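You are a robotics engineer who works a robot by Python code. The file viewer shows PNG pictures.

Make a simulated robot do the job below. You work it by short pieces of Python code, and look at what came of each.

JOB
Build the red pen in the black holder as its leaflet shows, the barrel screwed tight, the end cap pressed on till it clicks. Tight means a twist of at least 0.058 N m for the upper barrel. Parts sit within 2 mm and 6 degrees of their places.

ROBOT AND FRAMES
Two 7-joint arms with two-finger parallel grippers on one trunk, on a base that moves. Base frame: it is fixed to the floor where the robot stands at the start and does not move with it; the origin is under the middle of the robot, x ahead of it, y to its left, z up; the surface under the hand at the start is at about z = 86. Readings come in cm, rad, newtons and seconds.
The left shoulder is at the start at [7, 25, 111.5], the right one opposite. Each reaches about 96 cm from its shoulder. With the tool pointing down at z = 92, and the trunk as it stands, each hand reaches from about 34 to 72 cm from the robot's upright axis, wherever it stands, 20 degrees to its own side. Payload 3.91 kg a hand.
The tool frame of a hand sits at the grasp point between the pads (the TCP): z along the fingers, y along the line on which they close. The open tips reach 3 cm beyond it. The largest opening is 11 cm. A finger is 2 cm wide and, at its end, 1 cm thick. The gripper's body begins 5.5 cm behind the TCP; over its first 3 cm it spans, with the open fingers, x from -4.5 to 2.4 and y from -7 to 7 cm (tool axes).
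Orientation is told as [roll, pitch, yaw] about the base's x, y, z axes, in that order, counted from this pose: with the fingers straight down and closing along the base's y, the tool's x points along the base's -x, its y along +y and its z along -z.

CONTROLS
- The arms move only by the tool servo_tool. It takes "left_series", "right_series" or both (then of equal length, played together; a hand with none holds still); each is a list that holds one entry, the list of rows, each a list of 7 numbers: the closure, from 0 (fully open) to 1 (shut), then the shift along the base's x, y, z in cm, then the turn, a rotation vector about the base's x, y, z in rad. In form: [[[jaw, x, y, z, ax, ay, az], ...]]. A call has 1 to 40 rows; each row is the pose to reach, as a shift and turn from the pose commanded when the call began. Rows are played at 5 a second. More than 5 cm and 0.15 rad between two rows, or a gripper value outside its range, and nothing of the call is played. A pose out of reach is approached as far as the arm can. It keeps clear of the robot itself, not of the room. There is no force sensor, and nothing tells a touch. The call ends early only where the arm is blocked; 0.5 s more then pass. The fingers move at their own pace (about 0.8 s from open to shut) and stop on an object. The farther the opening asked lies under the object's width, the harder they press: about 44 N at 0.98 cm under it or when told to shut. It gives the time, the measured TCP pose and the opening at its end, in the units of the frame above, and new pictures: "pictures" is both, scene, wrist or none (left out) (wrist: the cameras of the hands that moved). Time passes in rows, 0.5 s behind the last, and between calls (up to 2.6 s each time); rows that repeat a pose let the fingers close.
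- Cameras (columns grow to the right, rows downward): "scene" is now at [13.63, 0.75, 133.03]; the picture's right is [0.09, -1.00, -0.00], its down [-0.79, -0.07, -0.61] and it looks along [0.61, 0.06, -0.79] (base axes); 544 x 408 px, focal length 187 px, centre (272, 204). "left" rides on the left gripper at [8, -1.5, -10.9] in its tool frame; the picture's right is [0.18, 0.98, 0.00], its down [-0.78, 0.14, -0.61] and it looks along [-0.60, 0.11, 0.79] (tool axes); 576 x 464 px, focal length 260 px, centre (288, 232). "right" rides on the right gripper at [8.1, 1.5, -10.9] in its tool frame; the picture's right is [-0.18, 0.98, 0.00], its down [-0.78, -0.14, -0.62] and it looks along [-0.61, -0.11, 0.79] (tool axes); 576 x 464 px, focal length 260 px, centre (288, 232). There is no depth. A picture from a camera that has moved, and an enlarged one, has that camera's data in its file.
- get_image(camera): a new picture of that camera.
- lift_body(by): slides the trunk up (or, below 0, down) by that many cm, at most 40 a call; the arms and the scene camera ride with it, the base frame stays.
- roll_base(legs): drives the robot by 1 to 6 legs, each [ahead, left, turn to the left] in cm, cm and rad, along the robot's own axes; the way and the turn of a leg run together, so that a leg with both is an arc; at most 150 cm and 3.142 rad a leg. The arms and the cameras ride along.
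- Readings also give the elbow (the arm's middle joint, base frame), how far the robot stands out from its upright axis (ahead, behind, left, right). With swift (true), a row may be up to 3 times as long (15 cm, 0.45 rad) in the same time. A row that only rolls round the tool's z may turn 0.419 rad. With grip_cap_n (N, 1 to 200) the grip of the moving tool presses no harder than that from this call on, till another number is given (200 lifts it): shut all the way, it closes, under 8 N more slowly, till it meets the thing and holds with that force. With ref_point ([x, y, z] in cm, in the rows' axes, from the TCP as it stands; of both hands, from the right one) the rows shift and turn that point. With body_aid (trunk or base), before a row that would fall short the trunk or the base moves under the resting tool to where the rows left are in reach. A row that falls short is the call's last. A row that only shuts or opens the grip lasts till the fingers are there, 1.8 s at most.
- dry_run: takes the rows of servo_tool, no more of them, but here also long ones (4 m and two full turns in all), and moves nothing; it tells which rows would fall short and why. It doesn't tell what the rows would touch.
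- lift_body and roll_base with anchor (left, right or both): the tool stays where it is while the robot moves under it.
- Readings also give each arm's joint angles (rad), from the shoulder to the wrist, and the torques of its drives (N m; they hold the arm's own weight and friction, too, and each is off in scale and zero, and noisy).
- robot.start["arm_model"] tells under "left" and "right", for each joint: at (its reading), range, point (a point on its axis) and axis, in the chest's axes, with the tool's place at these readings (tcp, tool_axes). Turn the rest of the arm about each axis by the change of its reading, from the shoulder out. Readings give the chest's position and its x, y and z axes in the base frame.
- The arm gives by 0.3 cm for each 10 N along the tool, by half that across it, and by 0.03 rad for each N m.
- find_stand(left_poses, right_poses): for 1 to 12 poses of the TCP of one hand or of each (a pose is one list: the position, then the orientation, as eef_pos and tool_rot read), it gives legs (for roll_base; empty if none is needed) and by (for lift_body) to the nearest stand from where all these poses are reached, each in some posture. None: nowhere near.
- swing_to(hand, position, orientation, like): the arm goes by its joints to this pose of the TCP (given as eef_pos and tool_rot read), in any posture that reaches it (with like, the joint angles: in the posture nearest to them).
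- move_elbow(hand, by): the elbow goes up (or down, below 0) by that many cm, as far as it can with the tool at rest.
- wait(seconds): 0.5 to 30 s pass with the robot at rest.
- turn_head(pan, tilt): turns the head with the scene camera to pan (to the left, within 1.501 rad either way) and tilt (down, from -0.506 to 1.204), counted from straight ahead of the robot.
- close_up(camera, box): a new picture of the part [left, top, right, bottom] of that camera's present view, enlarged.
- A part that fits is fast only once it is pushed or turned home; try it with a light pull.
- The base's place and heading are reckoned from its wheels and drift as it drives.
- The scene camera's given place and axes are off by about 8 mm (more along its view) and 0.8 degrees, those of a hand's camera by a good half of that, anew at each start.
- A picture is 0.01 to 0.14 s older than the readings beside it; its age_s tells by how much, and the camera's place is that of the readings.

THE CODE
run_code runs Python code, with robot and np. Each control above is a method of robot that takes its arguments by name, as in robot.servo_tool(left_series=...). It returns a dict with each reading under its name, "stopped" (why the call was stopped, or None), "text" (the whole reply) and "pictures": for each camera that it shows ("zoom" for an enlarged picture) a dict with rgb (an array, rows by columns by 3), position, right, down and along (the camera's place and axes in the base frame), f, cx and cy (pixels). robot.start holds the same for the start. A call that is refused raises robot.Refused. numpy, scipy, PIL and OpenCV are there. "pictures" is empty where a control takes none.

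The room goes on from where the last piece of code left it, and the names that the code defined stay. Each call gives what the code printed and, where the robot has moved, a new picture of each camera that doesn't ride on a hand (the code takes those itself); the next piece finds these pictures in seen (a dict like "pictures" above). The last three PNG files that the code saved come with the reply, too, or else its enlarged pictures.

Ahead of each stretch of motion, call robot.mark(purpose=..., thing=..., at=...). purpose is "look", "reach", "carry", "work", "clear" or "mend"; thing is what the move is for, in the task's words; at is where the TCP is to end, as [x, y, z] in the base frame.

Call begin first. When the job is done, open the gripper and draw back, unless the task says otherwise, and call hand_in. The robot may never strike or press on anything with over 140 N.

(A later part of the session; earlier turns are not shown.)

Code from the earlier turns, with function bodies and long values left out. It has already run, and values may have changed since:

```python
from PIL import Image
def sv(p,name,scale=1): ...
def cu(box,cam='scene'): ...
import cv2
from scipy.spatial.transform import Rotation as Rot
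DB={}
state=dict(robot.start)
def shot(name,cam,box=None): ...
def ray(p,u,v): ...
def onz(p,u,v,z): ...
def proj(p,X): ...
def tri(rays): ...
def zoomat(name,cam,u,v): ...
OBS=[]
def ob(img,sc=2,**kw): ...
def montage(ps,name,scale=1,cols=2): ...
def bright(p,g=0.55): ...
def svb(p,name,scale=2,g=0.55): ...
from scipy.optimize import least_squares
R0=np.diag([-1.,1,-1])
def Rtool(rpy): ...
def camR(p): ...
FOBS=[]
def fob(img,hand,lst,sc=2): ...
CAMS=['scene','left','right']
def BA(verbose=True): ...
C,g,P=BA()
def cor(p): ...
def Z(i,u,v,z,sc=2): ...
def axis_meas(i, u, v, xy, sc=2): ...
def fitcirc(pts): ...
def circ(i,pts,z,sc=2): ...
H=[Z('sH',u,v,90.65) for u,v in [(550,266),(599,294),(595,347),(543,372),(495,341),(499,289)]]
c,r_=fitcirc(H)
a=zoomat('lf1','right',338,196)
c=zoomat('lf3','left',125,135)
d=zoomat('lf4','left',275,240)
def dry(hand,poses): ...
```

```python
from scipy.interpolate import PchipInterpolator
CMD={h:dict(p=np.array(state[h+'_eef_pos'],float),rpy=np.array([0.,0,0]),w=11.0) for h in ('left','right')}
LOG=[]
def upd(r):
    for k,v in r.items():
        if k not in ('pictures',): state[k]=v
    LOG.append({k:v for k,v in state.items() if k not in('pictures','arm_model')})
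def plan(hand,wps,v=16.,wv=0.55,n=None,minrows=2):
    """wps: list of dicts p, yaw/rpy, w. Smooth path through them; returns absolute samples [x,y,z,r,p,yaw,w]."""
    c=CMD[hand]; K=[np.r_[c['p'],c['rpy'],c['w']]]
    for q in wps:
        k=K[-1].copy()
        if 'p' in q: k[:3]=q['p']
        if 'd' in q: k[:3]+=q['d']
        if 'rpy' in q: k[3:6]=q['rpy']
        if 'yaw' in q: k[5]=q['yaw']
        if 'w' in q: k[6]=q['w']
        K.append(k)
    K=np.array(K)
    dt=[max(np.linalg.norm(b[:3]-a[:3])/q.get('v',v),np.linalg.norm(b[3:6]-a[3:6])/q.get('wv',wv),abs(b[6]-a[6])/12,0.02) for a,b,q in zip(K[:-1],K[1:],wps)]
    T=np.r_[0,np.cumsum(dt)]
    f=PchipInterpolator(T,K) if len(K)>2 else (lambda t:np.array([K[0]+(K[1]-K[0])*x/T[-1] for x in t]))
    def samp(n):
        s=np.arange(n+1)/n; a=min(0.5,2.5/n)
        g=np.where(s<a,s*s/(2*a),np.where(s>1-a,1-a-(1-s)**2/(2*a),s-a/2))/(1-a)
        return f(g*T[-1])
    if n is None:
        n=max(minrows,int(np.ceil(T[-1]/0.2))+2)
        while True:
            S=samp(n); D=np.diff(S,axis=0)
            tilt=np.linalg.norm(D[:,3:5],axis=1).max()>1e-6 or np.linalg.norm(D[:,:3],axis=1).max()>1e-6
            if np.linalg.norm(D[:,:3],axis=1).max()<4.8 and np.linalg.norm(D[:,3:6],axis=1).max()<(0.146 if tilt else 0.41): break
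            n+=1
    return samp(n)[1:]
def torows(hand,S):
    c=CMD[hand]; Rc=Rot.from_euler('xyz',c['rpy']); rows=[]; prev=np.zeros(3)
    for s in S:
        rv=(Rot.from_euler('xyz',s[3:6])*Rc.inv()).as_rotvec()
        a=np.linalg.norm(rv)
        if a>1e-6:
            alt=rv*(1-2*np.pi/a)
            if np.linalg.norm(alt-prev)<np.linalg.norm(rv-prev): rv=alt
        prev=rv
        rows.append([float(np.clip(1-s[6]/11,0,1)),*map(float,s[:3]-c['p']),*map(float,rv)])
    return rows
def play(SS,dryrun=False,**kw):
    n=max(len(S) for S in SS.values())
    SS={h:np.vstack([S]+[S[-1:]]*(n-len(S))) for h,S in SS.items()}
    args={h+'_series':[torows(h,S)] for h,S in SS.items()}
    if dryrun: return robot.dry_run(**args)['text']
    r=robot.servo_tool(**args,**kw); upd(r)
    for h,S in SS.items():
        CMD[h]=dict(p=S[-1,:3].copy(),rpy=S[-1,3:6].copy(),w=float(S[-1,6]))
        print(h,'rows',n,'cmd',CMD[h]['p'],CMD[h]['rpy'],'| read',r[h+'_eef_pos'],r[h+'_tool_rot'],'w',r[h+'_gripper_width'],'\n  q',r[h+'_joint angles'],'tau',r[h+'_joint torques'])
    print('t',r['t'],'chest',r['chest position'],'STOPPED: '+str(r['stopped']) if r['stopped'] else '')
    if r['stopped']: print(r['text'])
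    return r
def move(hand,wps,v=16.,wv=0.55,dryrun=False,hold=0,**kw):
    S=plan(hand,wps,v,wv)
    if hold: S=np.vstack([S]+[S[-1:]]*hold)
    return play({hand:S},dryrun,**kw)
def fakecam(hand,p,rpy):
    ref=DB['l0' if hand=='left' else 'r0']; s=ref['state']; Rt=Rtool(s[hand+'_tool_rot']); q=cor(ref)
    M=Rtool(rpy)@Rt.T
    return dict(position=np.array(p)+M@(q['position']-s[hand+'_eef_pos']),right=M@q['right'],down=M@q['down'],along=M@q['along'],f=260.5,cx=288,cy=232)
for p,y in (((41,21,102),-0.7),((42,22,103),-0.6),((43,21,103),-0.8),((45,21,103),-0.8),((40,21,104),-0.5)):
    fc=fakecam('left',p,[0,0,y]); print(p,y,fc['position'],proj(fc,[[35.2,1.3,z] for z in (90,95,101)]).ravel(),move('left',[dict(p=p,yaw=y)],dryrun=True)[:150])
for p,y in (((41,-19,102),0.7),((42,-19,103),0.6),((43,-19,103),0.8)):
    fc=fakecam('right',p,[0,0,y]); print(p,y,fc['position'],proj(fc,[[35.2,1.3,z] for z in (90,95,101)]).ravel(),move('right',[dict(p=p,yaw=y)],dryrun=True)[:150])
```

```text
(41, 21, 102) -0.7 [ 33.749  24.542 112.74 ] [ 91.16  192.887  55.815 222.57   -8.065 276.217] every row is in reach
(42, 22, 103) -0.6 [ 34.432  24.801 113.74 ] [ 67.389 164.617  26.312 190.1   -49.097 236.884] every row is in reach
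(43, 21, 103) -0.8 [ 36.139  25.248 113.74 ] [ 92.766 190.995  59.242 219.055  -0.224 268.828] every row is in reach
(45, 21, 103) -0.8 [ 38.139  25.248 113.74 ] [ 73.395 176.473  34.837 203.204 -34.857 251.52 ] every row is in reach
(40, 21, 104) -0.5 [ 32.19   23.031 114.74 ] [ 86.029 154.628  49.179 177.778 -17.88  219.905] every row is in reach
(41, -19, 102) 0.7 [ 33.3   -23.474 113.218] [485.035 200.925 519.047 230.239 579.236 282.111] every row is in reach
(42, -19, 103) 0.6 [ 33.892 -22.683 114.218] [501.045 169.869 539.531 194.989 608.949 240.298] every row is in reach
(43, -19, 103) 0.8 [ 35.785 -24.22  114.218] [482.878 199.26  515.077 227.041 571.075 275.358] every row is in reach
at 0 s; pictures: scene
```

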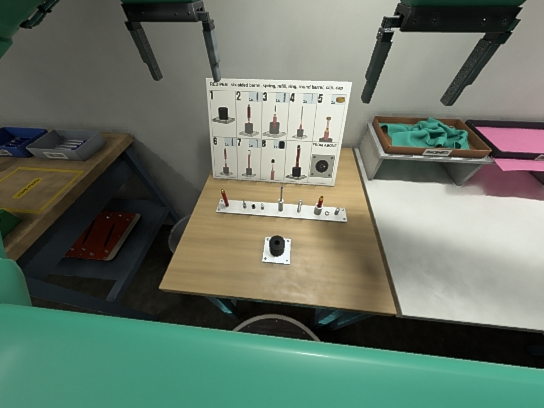

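```python
robot.mark(purpose='reach',thing='six-sided barrel',at=[48.24,-9.76,99.0])
SR=plan('right',[dict(p=(48.24,-9.76,106),w=4.5),dict(p=(48.24,-9.76,99.0),w=3.0)])
SL=plan('left',[dict(p=(39.5,21,103.5),yaw=-0.7,w=2.0)])
n=max(len(SR),len(SL))
SR=plan('right',[dict(p=(48.24,-9.76,106),w=4.5),dict(p=(48.24,-9.76,99.0),w=3.0)],n=n)
SL=plan('left',[dict(p=(39.5,21,103.5),yaw=-0.7,w=2.0)],n=n)
r=play({'right':SR,'left':SL})
a=shot('r1','right'); b=shot('l1','left'); sv(a,'a.png',2); sv(b,'b.png',2)
def chk(i):
    p=DB[i]; h=p['cam']; s=p['state']; Rt=Rtool(s[h+'_tool_rot'])
    print(i,Rt.T@(p['position']-np.array(s[h+'_eef_pos'])),(Rt.T@camR(p)).T.ravel())
for i in ('r0','r1','l0','l1'): chk(i)
```

```text
right rows 10 cmd [48.24 -9.76 99.  ] [0. 0. 0.] | read [48.1, -9.59, 99.07] [0.002, 0.001, -0.002] w 3.09 
  q [1.784, 0.606, -1.627, 2.035, -1.386, 1.548, -1.716] tau [14.51, 0.61, 5.95, -2.81, 0.13, -0.01, -0.08]
left rows 10 cmd [ 39.5  21.  103.5] [ 0.   0.  -0.7] | read [39.57, 20.97, 103.64] [0.002, -0.002, -0.704] w 2.03 
  q [1.895, 0.963, -1.553, 2.332, -1.246, 1.648, -2.463] tau [16.96, -3.35, 9.33, -3.04, 0.14, -0.17, 0.15]
t 3.3 chest [0.36, 0.02, 111.41] 
r0 [  7.991   1.6   -10.842] [-0.179  0.984 -0.    -0.775 -0.141 -0.616 -0.607 -0.11   0.787]
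r1 [  8.024   1.346 -10.869] [-0.179  0.984  0.    -0.776 -0.141 -0.615 -0.605 -0.11   0.789]
l0 [  8.032  -1.541 -10.922] [ 0.177  0.984  0.001 -0.776  0.141 -0.614 -0.605  0.108  0.789]
l1 [  8.118  -1.577 -10.909] [ 0.18   0.984 -0.001 -0.776  0.141 -0.614 -0.604  0.111  0.789]
at 3 s; pictures: scene, a.png, b.png
```

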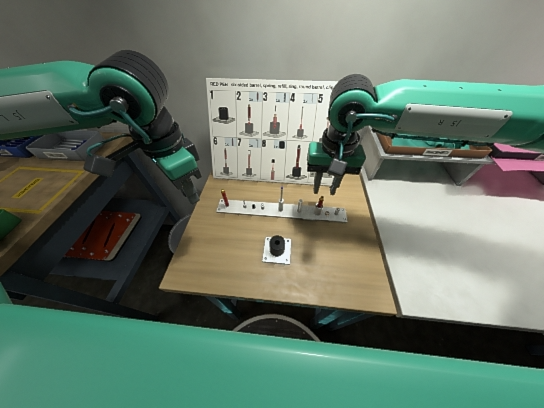

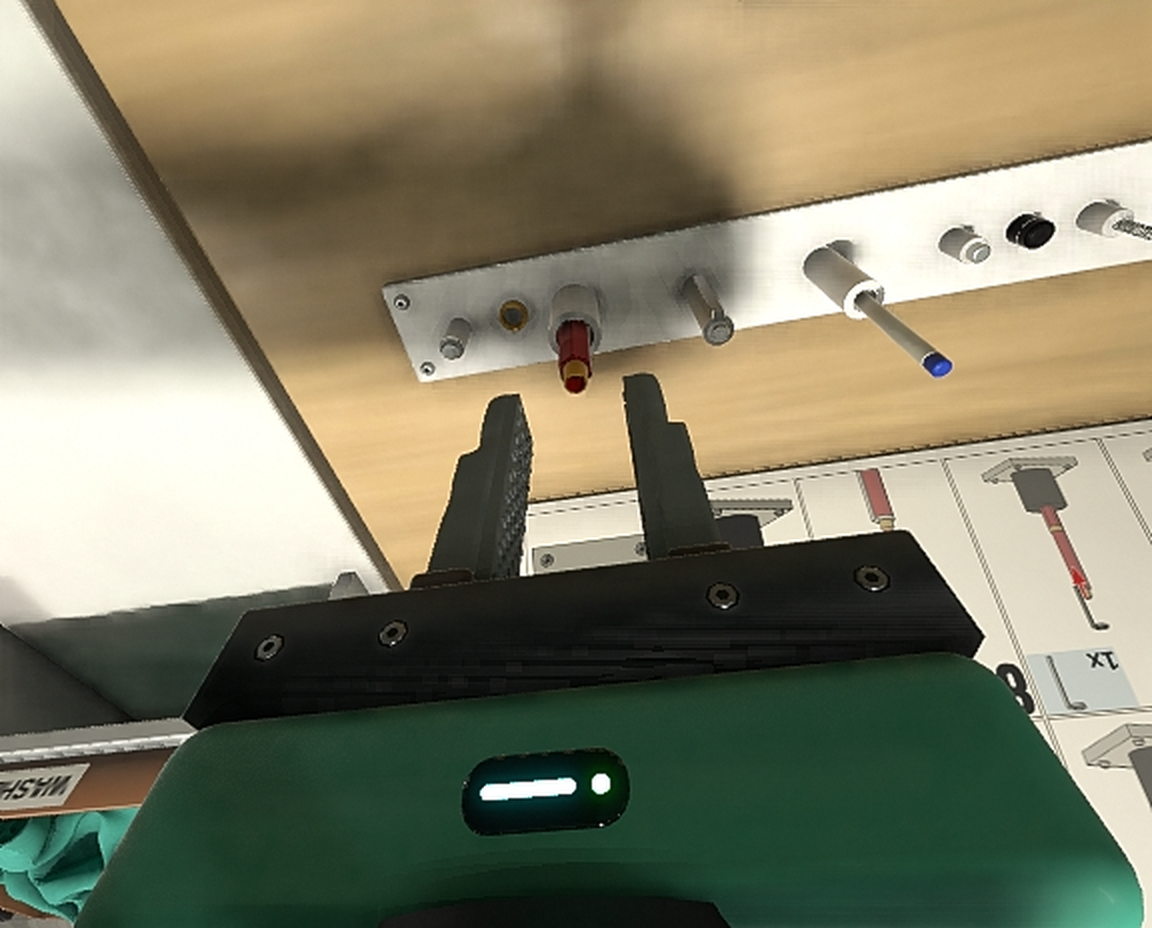

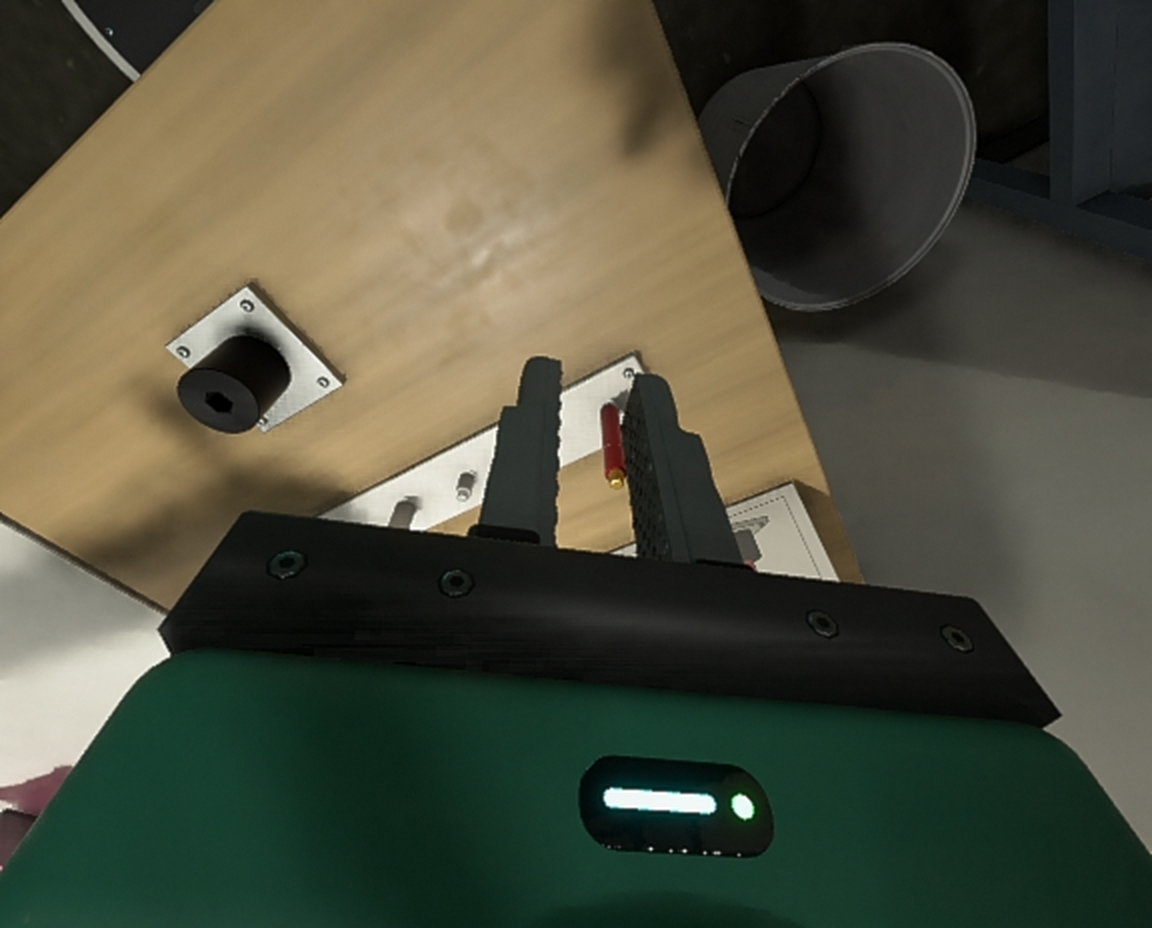

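```python
for i in ('r0','r1','l0','l1'): print(i,DB[i]['position'],DB[i]['right'],DB[i]['along'])
a=zoomat('r1a','right',232,165); b=zoomat('r1b','right',290,192); c=zoomat('r1c','right',478,150)
print(a['position'],b['position'])
svb(a,'a.png',2,0.8); svb(b,'b.png',2,0.7); sv(c,'c.png',2)
```

```text
r0 [ 38.93 -15.92 133.01] [ 0.178  0.984 -0.   ] [ 0.606 -0.11  -0.788]
r1 [ 40.09  -8.25 109.95] [0.181 0.984 0.002] [ 0.604 -0.11  -0.79 ]
l0 [ 46.39  19.32 132.82] [-0.178  0.984 -0.   ] [ 0.605  0.109 -0.789]
l1 [ 32.33  25.02 114.53] [0.5   0.866 0.002] [ 0.535 -0.306 -0.788]
[ 40.09  -8.25 109.95] [ 40.09  -8.25 109.95]
at 3 s; pictures: a.png, b.png, c.png
```

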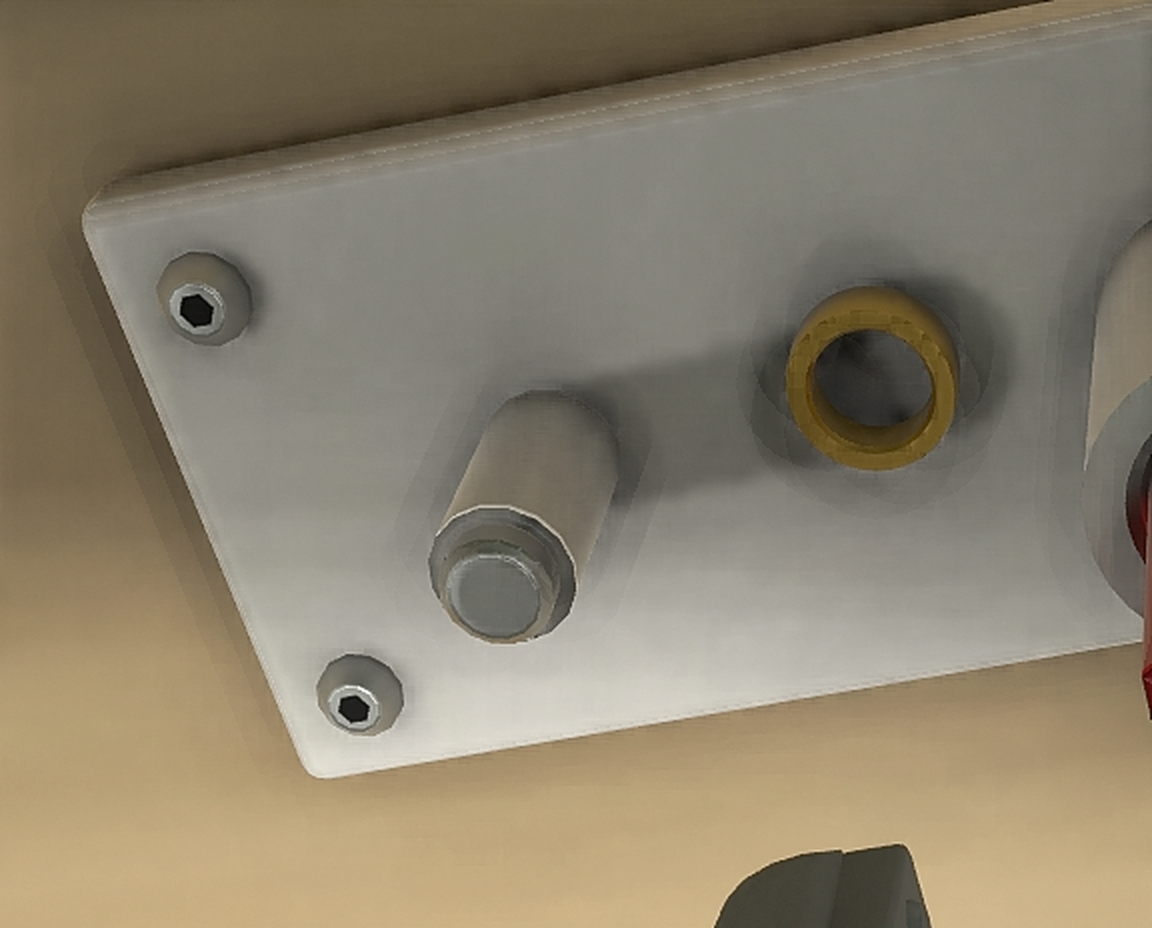

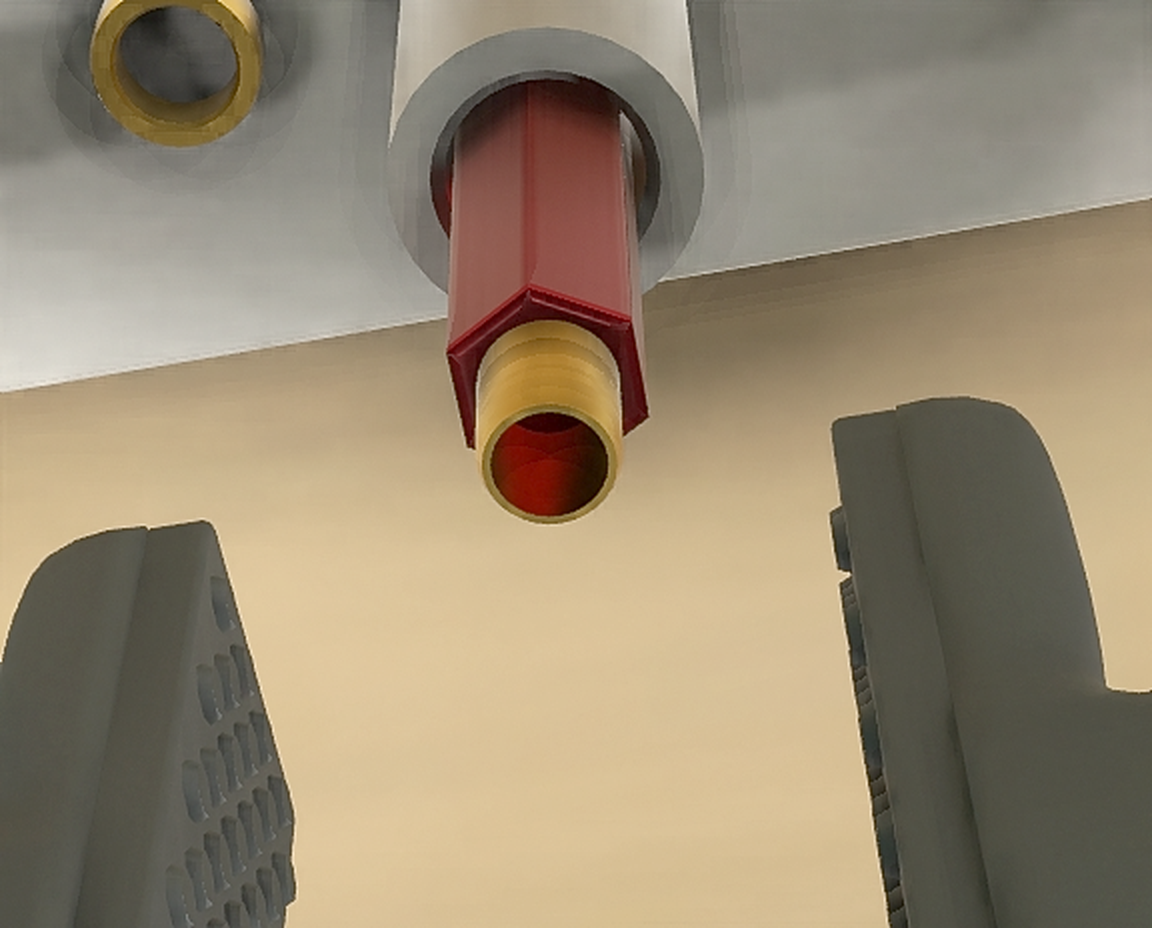

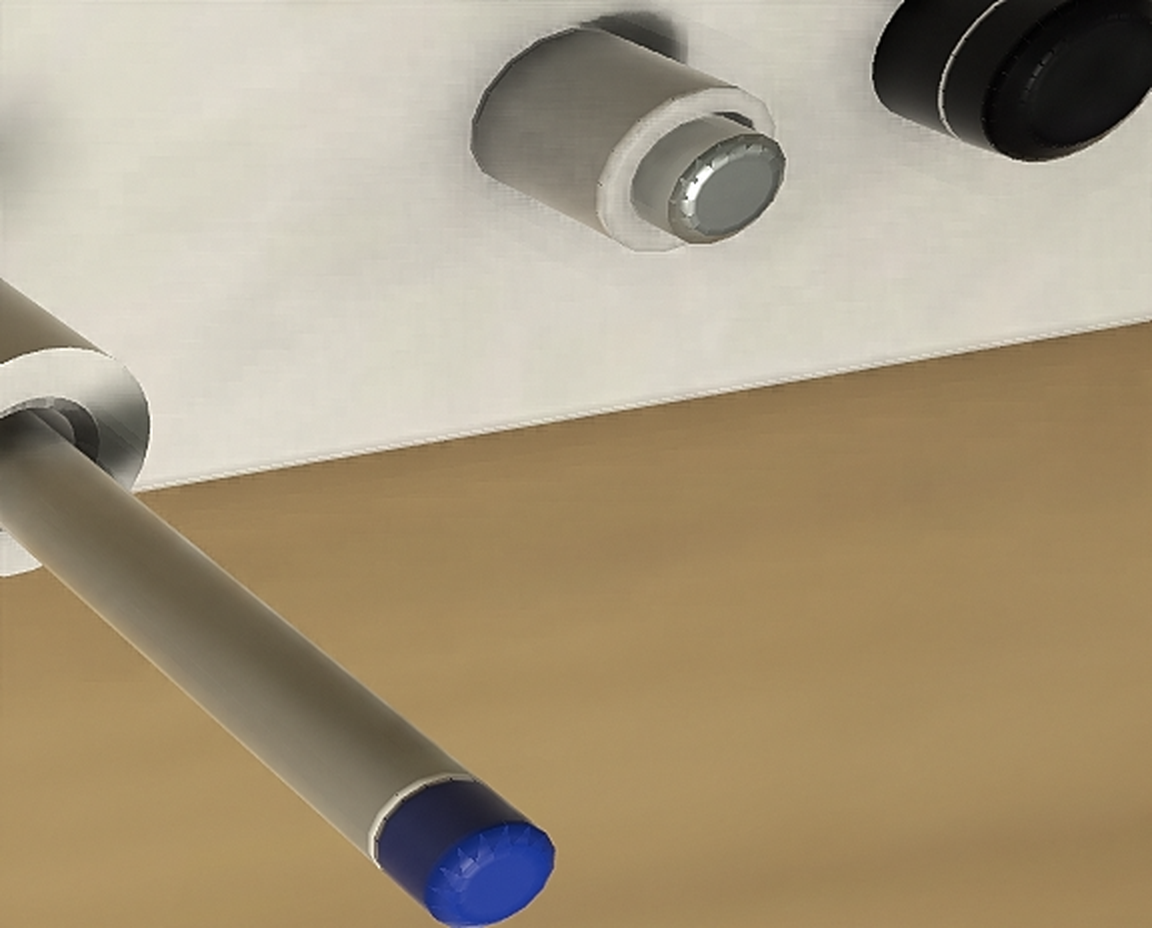

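```python
a=zoomat('l1a','left',128,180); b=zoomat('l1b','left',295,210); c=zoomat('r1d','right',380,160); zoomat('l1c','left',225,240)
svb(a,'a.png',2,0.6); svb(b,'b.png',2,0.7); sv(c,'c.png',2)
```

```text
at 3 s; pictures: a.png, b.png, c.png
```

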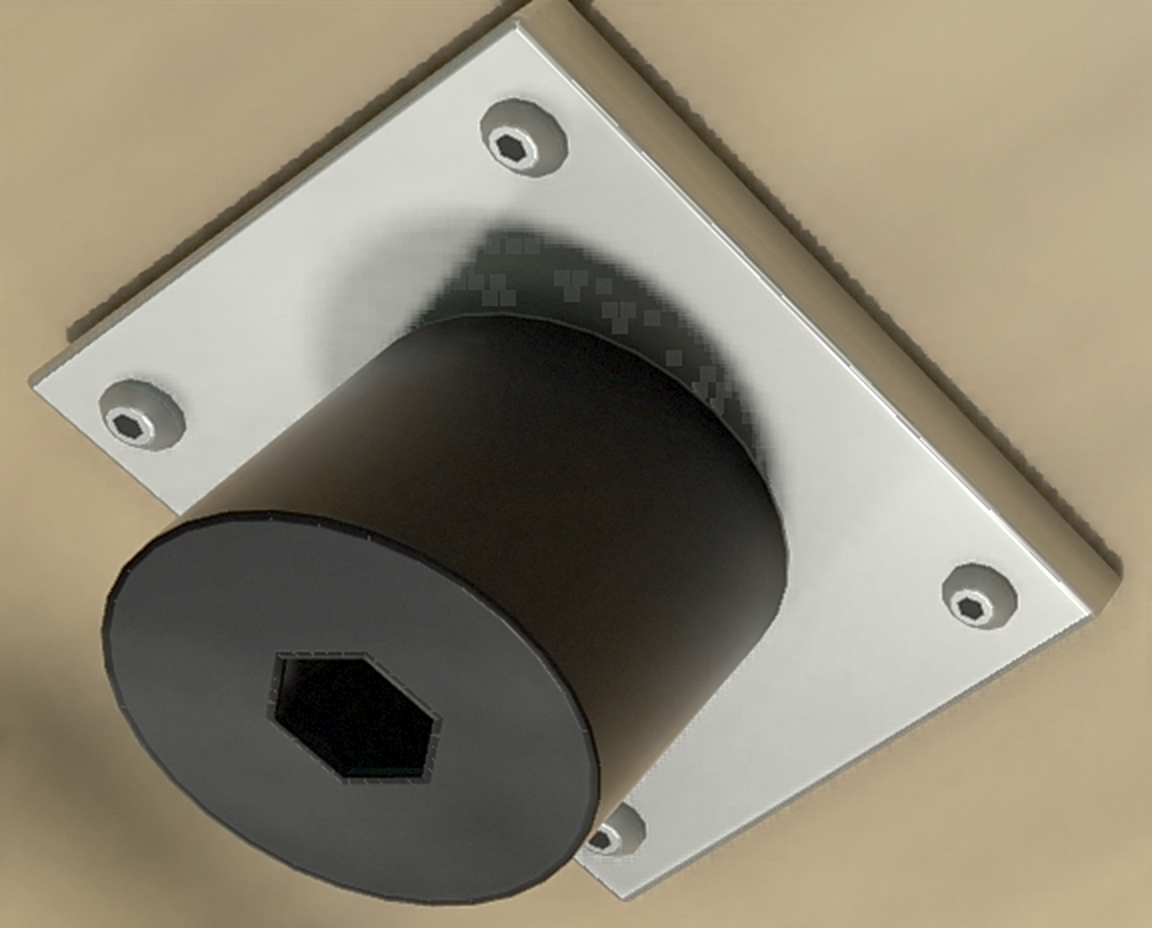

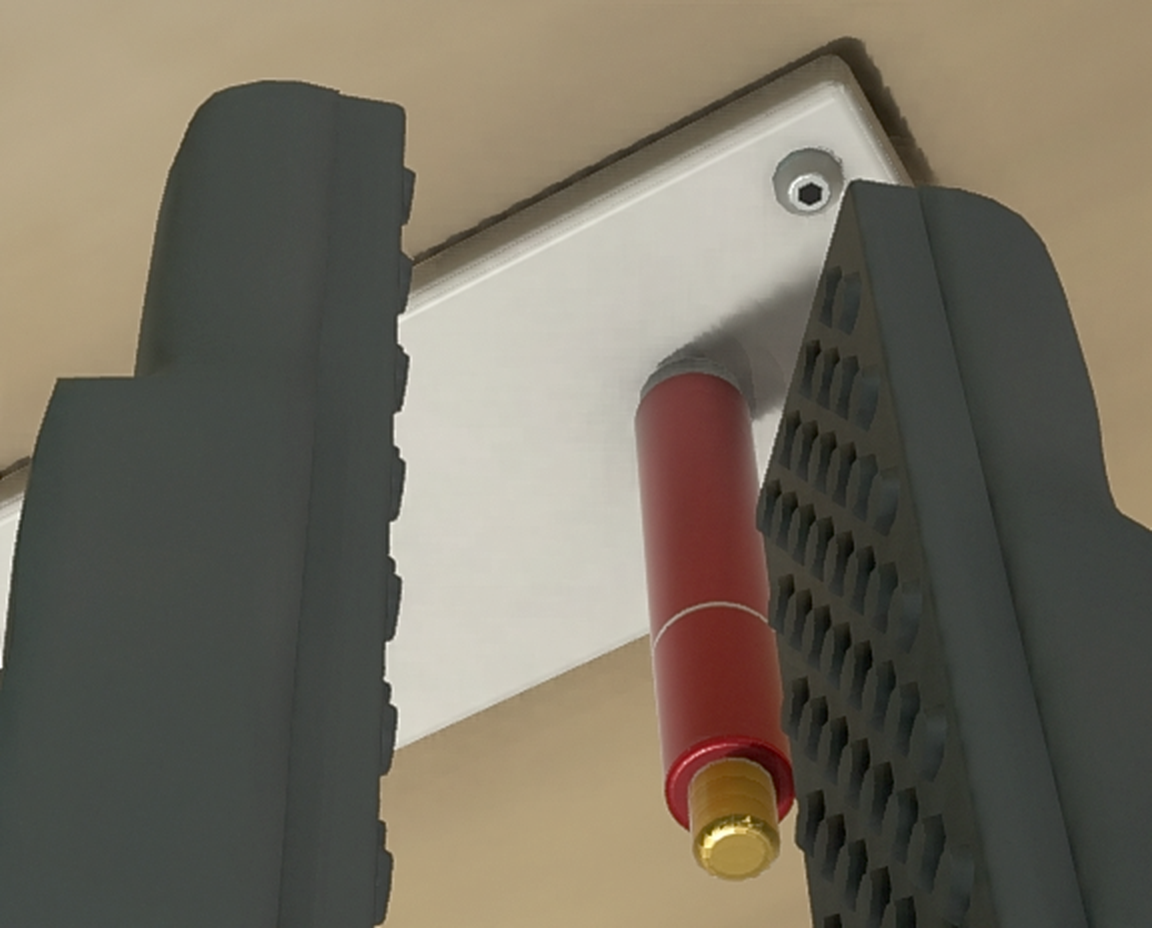

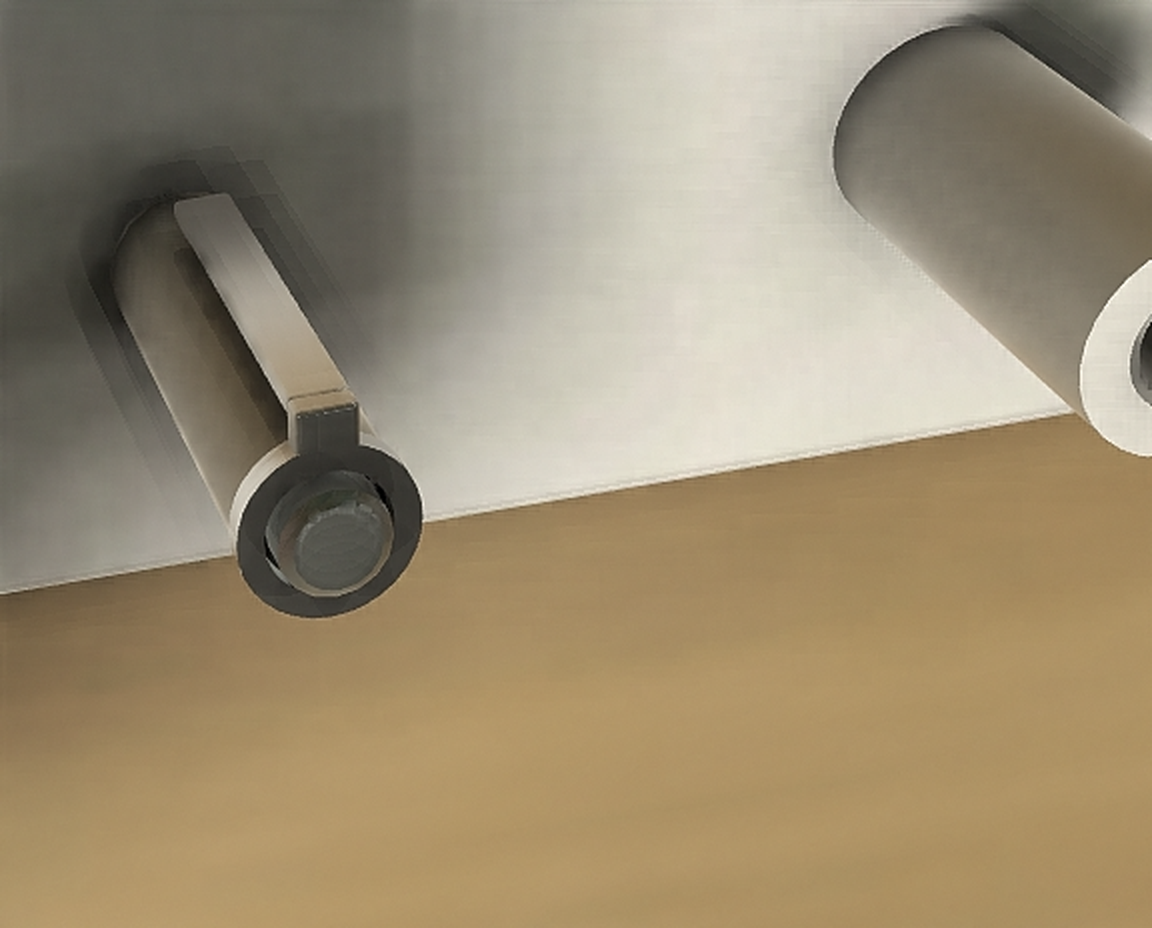

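```python
ob('r1a',RS_NR=(196,310),RS_FR=(354,709),RP=(495,596),RING=(871,389))
ob('r1b',LB=(550,464))
ob('r1c',CP=(733,196),RF=(497,884))
ob('r1d',KP=(339,552))
ob('l1a',HS_NL=(511,148),HS_NR=(128,426),HS_FL=(969,608),HS_FR=(600,839),HOLE=(354,717))
ob('l1b',RS_NL=(810,194),UB=(736,854))
fob('r1b','right',[(1,-1,213,519),(1,1,831,420)])
fob('l1b','left',[(1,-1,406,105),(1,1,850,179)])
def vkey(p): return (p['cam'],p['state']['t']) if p['cam']!='scene' else ('scene',tuple(np.round(p['position'],2)))
NOM={}
for h,sg in (('left',-1),('right',1)):
    p=DB['l0' if h=='left' else 'r0']; Rt=Rtool(p['state'][h+'_tool_rot'])
    NOM[h]=(np.array([8.05,1.5*sg,-10.9]),Rt.T@camR(p))
def rv(R): return Rot.from_matrix(R).as_rotvec()
def ex(v): return cv2.Rodrigues(np.asarray(v,float))[0]
def lg(R): return 0.5*np.array([R[2,1]-R[1,2],R[0,2]-R[2,0],R[1,0]-R[0,1]])
WID={}
def BA2(sc=(0.07,0.0015),verbose=True,showres=False):
    global HE,NM,VP,P,G,SCN
    names=sorted(set(o[1] for o in OBS))
    reps={}
    for i in [o[0] for o in OBS]+[o[0] for o in FOBS]:
        reps.setdefault(vkey(DB[i]),DB[i])
    keys=list(reps)
    base={}
    for k in keys:
        p=reps[k]
        if k[0]=='scene': base[k]=(np.array(p['position']),camR(p))
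        else: base[k]=(np.array(p['state'][k[0]+'_eef_pos']),Rtool(p['state'][k[0]+'_tool_rot']))
    cR={k:camR(reps[k]) for k in keys}
    P0=[P[n] if n in P else tri([ray(DB[i],u,v) for i,k,u,v in OBS if k==n])[0] for n in names]
    nv=len(keys)
    x0=np.r_[np.zeros(30),[1,3,0.05],np.zeros(6*nv),np.ravel(P0)]
    ok=[vkey(DB[o[0]]) for o in OBS]; fk=[vkey(DB[o[0]]) for o in FOBS]
    def unpack(x):
        he={h:(NOM[h][0]+x[6*j:6*j+3],NOM[h][1]@ex(x[6*j+3:6*j+6])) for j,h in enumerate(('left','right'))}
        nm={h:(NOM[h][0]+x[12+6*j:15+6*j],NOM[h][1]@ex(x[15+6*j:18+6*j])) for j,h in enumerate(('left','right'))}
        V=x[33:33+6*nv].reshape(-1,6)
        vp={k:(base[k][0]+V[j,:3],ex(V[j,3:])@base[k][1]) for j,k in enumerate(keys)}
        return he,nm,x[24:30],x[30:33],V,vp,dict(zip(names,x[33+6*nv:].reshape(-1,3)))
    def res(x):
        he,nm,scn,g,V,vp,Pp=unpack(x);r=[]
        cam={k:(vp[k] if k[0]=='scene' else (vp[k][0]+vp[k][1]@he[k[0]][0],vp[k][1]@he[k[0]][1])) for k in keys}
        def pr(p,k,X):
            q=cam[k][1].T@(X-cam[k][0]); return p['cx']+p['f']*q[0]/q[2],p['cy']+p['f']*q[1]/q[2]
        for (i,n,u,v),k in zip(OBS,ok):
            a,b=pr(DB[i],k,Pp[n]); s=0.6 if n[1:3]=='S_' else 1.3; r+=[(a-u)/s,(b-v)/s]
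        for (i,h,sx,sy,u,v),k in zip(FOBS,fk):
            s=DB[i]['state']; T=vp[(h,s['t'])]; w=WID.get((h,s['t']),s[h+'_gripper_width'])
            a,b=pr(DB[i],k,T[0]+T[1]@np.array([sx*g[0],sy*(w/2+g[2]),g[1]])); r+=[(a-u)/1.5,(b-v)/1.5]
        for j,k in enumerate(keys):
            p=reps[k]
            if k[0]=='scene':
                r+=list((V[j,:3]-scn[:3])/0.1)+list((V[j,3:]-scn[3:])/0.002)
            else:
                r+=list(V[j,:3]/0.08)+list(V[j,3:]/0.0017)
                r+=list((vp[k][0]+vp[k][1]@nm[k[0]][0]-p['position'])/sc[0])+list(lg(vp[k][1]@nm[k[0]][1]@cR[k].T)/sc[1])
        r+=list(scn[:3]/0.7)+list(scn[3:]/0.012)
        for j in (0,6): r+=list(x[j:j+3]/0.45)+list(x[j+3:j+6]/0.007)+list(x[12+j:15+j]/0.05)+list(x[15+j:18+j]/0.003)
        r+=list((g-[1,3,0.05])/[.1,.05,.05])
        for grp in ('RS_','HS_'):
            zs=np.array([Pp[n][2] for n in names if n.startswith(grp)]); r+=list((zs-np.mean(zs))/0.01)
        r+=list((Pp['HOLE'][:2]-np.mean([Pp[n][:2] for n in names if n.startswith('HS_')],axis=0))/0.01)
        return np.array(r)
    s=least_squares(res,x0,method='lm')
    HE,NM,SCN,G,V,VP,P=unpack(s.x)
    if verbose:
        print('cost',s.cost,'G',G,'HE',{h:HE[h][0] for h in HE},'NM',{h:NM[h][0] for h in NM})
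        for j,k in enumerate(keys):
            if k[0]!='scene': print(k,'true',VP[k][0],'rot',Rot.from_matrix(VP[k][1]@R0).as_euler('xyz').round(4).tolist(),'-read',V[j,:3],'camres',VP[k][0]+VP[k][1]@NM[k[0]][0]-reps[k]['position'],(1000*lg(VP[k][1]@NM[k[0]][1]@cR[k].T)).round(1))
        print({n:P[n].round(2).tolist() for n in names})
        e=s.fun[:2*len(OBS)+2*len(FOBS)].reshape(-1,2)
        print('big',[(o[0],o[1],ee.round(1).tolist()) for o,ee in zip(OBS+FOBS,e) if np.abs(ee).max()>2.5])
WID[('right',0.0)]=11;WID[('left',0.0)]=11;WID[('right',state['t'])]=3.0;WID[('left',state['t'])]=2.0
BA2()
BA2(sc=(0.01,0.0002))
```

```text
cost 25.796437119821544 G [0.966 3.    0.106] HE {'left': array([  7.866,  -1.953, -10.792]), 'right': array([  8.786,   1.51 , -11.246])} NM {'left': array([  8.061,  -1.516, -10.911]), 'right': array([  8.033,   1.497, -10.878])}
('right', 0.0) true [ 46.925 -17.454 122.164] rot [-0.0003, 0.0005, 0.0] -read [0.015 0.066 0.004] camres [-0.032 -0.034  0.036] [-0.1  0.3 -0.3]
('left', 0.0) true [ 54.481  20.866 121.922] rot [0.0006, -0.0005, 0.0006] -read [ 0.061 -0.014  0.022] camres [0.027 0.019 0.009] [ 0.2 -0.4  0.7]
('right', 3.3) true [48.098 -9.699 99.06 ] rot [0.0019, 0.002, -0.0014] -read [-0.002 -0.109 -0.01 ] camres [-0.001  0.039  0.007] [-0.  -0.5  0.4]
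('left', 3.3) true [ 39.491  20.987 103.604] rot [0.0028, -0.0014, -0.7037] -read [-0.079  0.017 -0.036] camres [ 0.003  0.013 -0.03 ] [-0.   0.6 -0.9]
{'CAP': [48.26, 9.53, 88.14], 'CP': [48.25, 6.77, 88.93], 'HOLE': [35.24, 1.3, 90.81], 'HS_FL': [37.94, 3.99, 87.14], 'HS_FR': [37.95, -1.4, 87.13], 'HS_NL': [32.55, 4.01, 87.14], 'HS_NR': [32.54, -1.39, 87.14], 'KP': [48.25, -4.21, 92.03], 'LB': [48.23, -9.71, 94.04], 'RF': [48.31, 1.2, 96.63], 'RING': [48.02, -12.54, 87.25], 'RP': [48.26, -15.23, 89.32], 'RS_FL': [49.98, 19.98, 87.12], 'RS_FR': [49.95, -17.43, 87.12], 'RS_NL': [46.58, 19.97, 87.12], 'RS_NR': [46.54, -17.44, 87.12], 'SP': [48.25, 12.28, 90.39], 'UB': [48.25, 17.77, 94.08]}
big []
cost 33.427447890769656 G [0.964 3.    0.104] HE {'left': array([  7.866,  -1.956, -10.78 ]), 'right': array([  8.746,   1.555, -11.255])} NM {'left': array([  8.087,  -1.479, -10.936]), 'right': array([  8.035,   1.463, -10.849])}
('right', 0.0) true [ 46.961 -17.39  122.163] rot [-0.0002, 0.0001, 0.0004] -read [0.051 0.13  0.003] camres [-0.004 -0.008  0.002] [-0.1  0.  -0.1]
('left', 0.0) true [ 54.481  20.796 121.885] rot [-0.0001, -0.0002, -0.0005] -read [ 0.061 -0.084 -0.015] camres [ 0.002  0.002 -0.001] [ 0.  -0.   0.1]
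('right', 3.3) true [48.101 -9.694 99.078] rot [0.0021, 0.0023, -0.0018] -read [ 0.001 -0.104  0.008] camres [ 0.004  0.01  -0.   ] [ 0.1 -0.1  0.1]
('left', 3.3) true [ 39.488  20.926 103.613] rot [0.0027, -0.0019, -0.7033] -read [-0.082 -0.044 -0.027] camres [-0.002 -0.002 -0.001] [-0.   0.  -0.1]
{'CAP': [48.24, 9.48, 88.18], 'CP': [48.23, 6.73, 88.97], 'HOLE': [35.25, 1.29, 90.88], 'HS_FL': [37.94, 3.97, 87.21], 'HS_FR': [37.95, -1.42, 87.2], 'HS_NL': [32.57, 3.99, 87.21], 'HS_NR': [32.56, -1.39, 87.21], 'KP': [48.22, -4.23, 92.1], 'LB': [48.22, -9.7, 94.07], 'RF': [48.3, 1.17, 96.68], 'RING': [47.99, -12.55, 87.29], 'RP': [48.23, -15.23, 89.36], 'RS_FL': [49.97, 19.9, 87.14], 'RS_FR': [49.92, -17.44, 87.14], 'RS_NL': [46.58, 19.9, 87.14], 'RS_NR': [46.51, -17.44, 87.14], 'SP': [48.24, 12.22, 90.43], 'UB': [48.25, 17.7, 94.1]}
big []
at 3 s; pictures: none, as the robot has not moved
```

```python
def tcam(i):
    p=DB[i] if isinstance(i,str) else i; k=vkey(p); q=dict(p)
    if k[0]=='scene':
        if k in VP: o,R=VP[k]
        else: o,R=np.array(p['position'])+SCN[:3],ex(SCN[3:])@camR(p)
    else:
        T=tpose(p); o,R=T[0]+T[1]@HE[k[0]][0],T[1]@HE[k[0]][1]
    q['position']=o; q['right'],q['down'],q['along']=R.T
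    return q
def tpose(p):
    p=DB[p] if isinstance(p,str) else p; k=vkey(p); h=k[0]
    if k in VP: return VP[k]
    R1=camR(p)@NM[h][1].T; R2=Rtool(p['state'][h+'_tool_rot']); R=ex(0.5*lg(R2@R1.T))@R1
    return 0.5*(np.array(p['position'])-R@NM[h][0])+0.5*np.array(p['state'][h+'_eef_pos']),R
cor=tcam
def toolcam(i):
    p=DB[i]; q=dict(p); o,R=HE[p['cam']]; q['position']=o; q['right'],q['down'],q['along']=R.T; return q
def full(q):
    # the same camera with the full picture's intrinsics
    q=dict(q); 
    if q['cam']=='scene': q.update(f=187.,cx=272.,cy=204.)
    else: q.update(f=260.5,cx=288.,cy=232.)
    return q
def zoomX(name,cam,X,tool=False):
    p=shot(name+'_f',cam); q=toolcam(name+'_f') if tool else tcam(name+'_f'); u,v=proj(q,X); return zoomat(name,cam,round(u),round(v))
robot.mark(purpose='reach',thing='six-sided barrel',at=[48.23,-9.71,94.4])
S=plan('right',[dict(d=(0.12,-0.01,-4.66),w=2.0)],v=7)
S=np.vstack([S,S[-1],S[-1]]); S[-1,6]=0
r=play({'right':S},grip_cap_n=12)
a=zoomX('r2a','right',[0,0,2.5],True); svb(a,'a.png',2,0.7); print(tpose('r2a')[0])
```

```text
right rows 8 cmd [48.36 -9.77 94.34] [0. 0. 0.] | read [48.12, -9.67, 94.46] [-0.004, 0.002, -0.003] w 1.14 
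  q [1.723, 0.602, -1.686, 2.046, -1.475, 1.489, -1.705] tau [14.94, -0.55, 5.69, -1.91, 0.07, -0.05, -0.14]
t 5.9 chest [0.42, 0.13, 111.57] 
[48.16  -9.701 94.52 ]
at 6 s; pictures: scene, a.png
```

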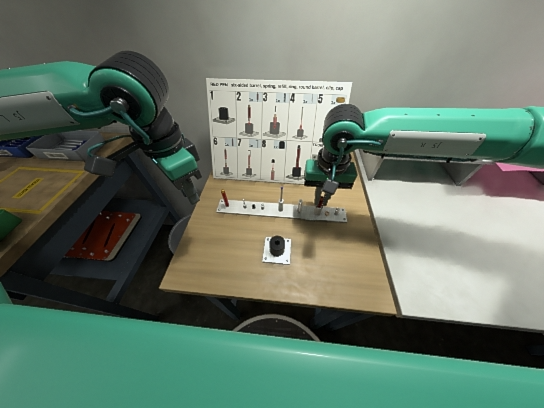

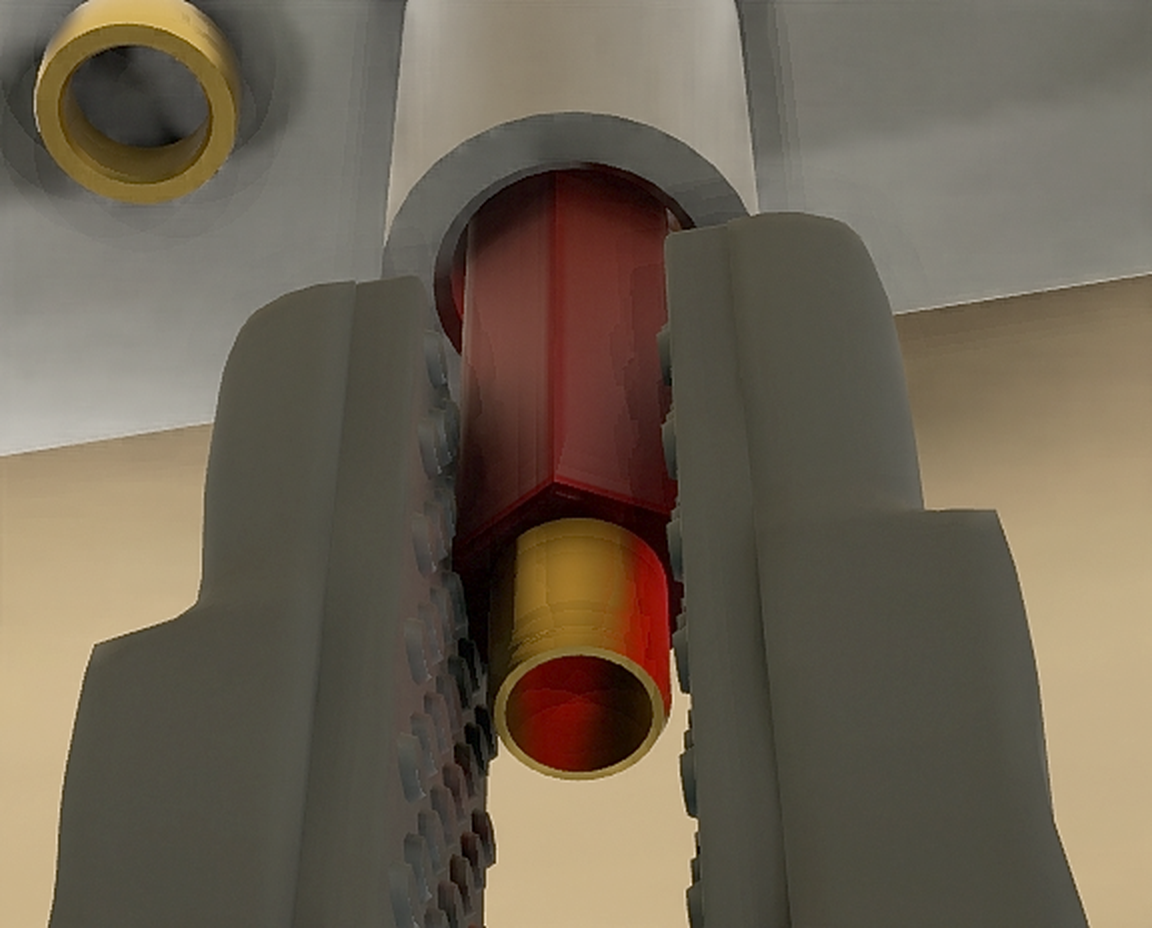

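```python
robot.mark(purpose='carry',thing='six-sided barrel',at=[35.24,1.3,99.2])
c=CMD['right']['p']
r=move('right',[dict(p=(c[0],c[1],98.2),v=9),dict(p=(c[0]-2,c[1]+1.5,100.2)),dict(p=(37,-0.2,100.2)),dict(p=(35.30,1.26,99.0),v=8)])
shot('r3','right'); print(tpose('r3')[0])
a=zoomX('r3a','right',[35.24,1.3,91.8]); svb(a,'a.png',2,0.6)
b=zoomX('l3a','left',[35.24,1.3,92.5]); svb(b,'b.png',2,0.6)
c=zoomX('r3b','right',[0,0,3],True); svb(c,'c.png',2,0.6)
```

```text
right rows 11 cmd [35.3   1.26 99.  ] [0. 0. 0.] | read [35.19, 1.3, 98.97] [-0.004, 0.0, -0.003] w 1.14 
  q [1.829, 0.284, -1.597, 2.196, -1.342, 1.468, -1.243] tau [12.34, 1.18, 4.92, -3.4, 0.0, -0.1, -0.12]
t 8.4 chest [0.51, 0.12, 111.51] 
[35.226  1.307 99.005]
at 8 s; pictures: scene, a.png, b.png, c.png
```

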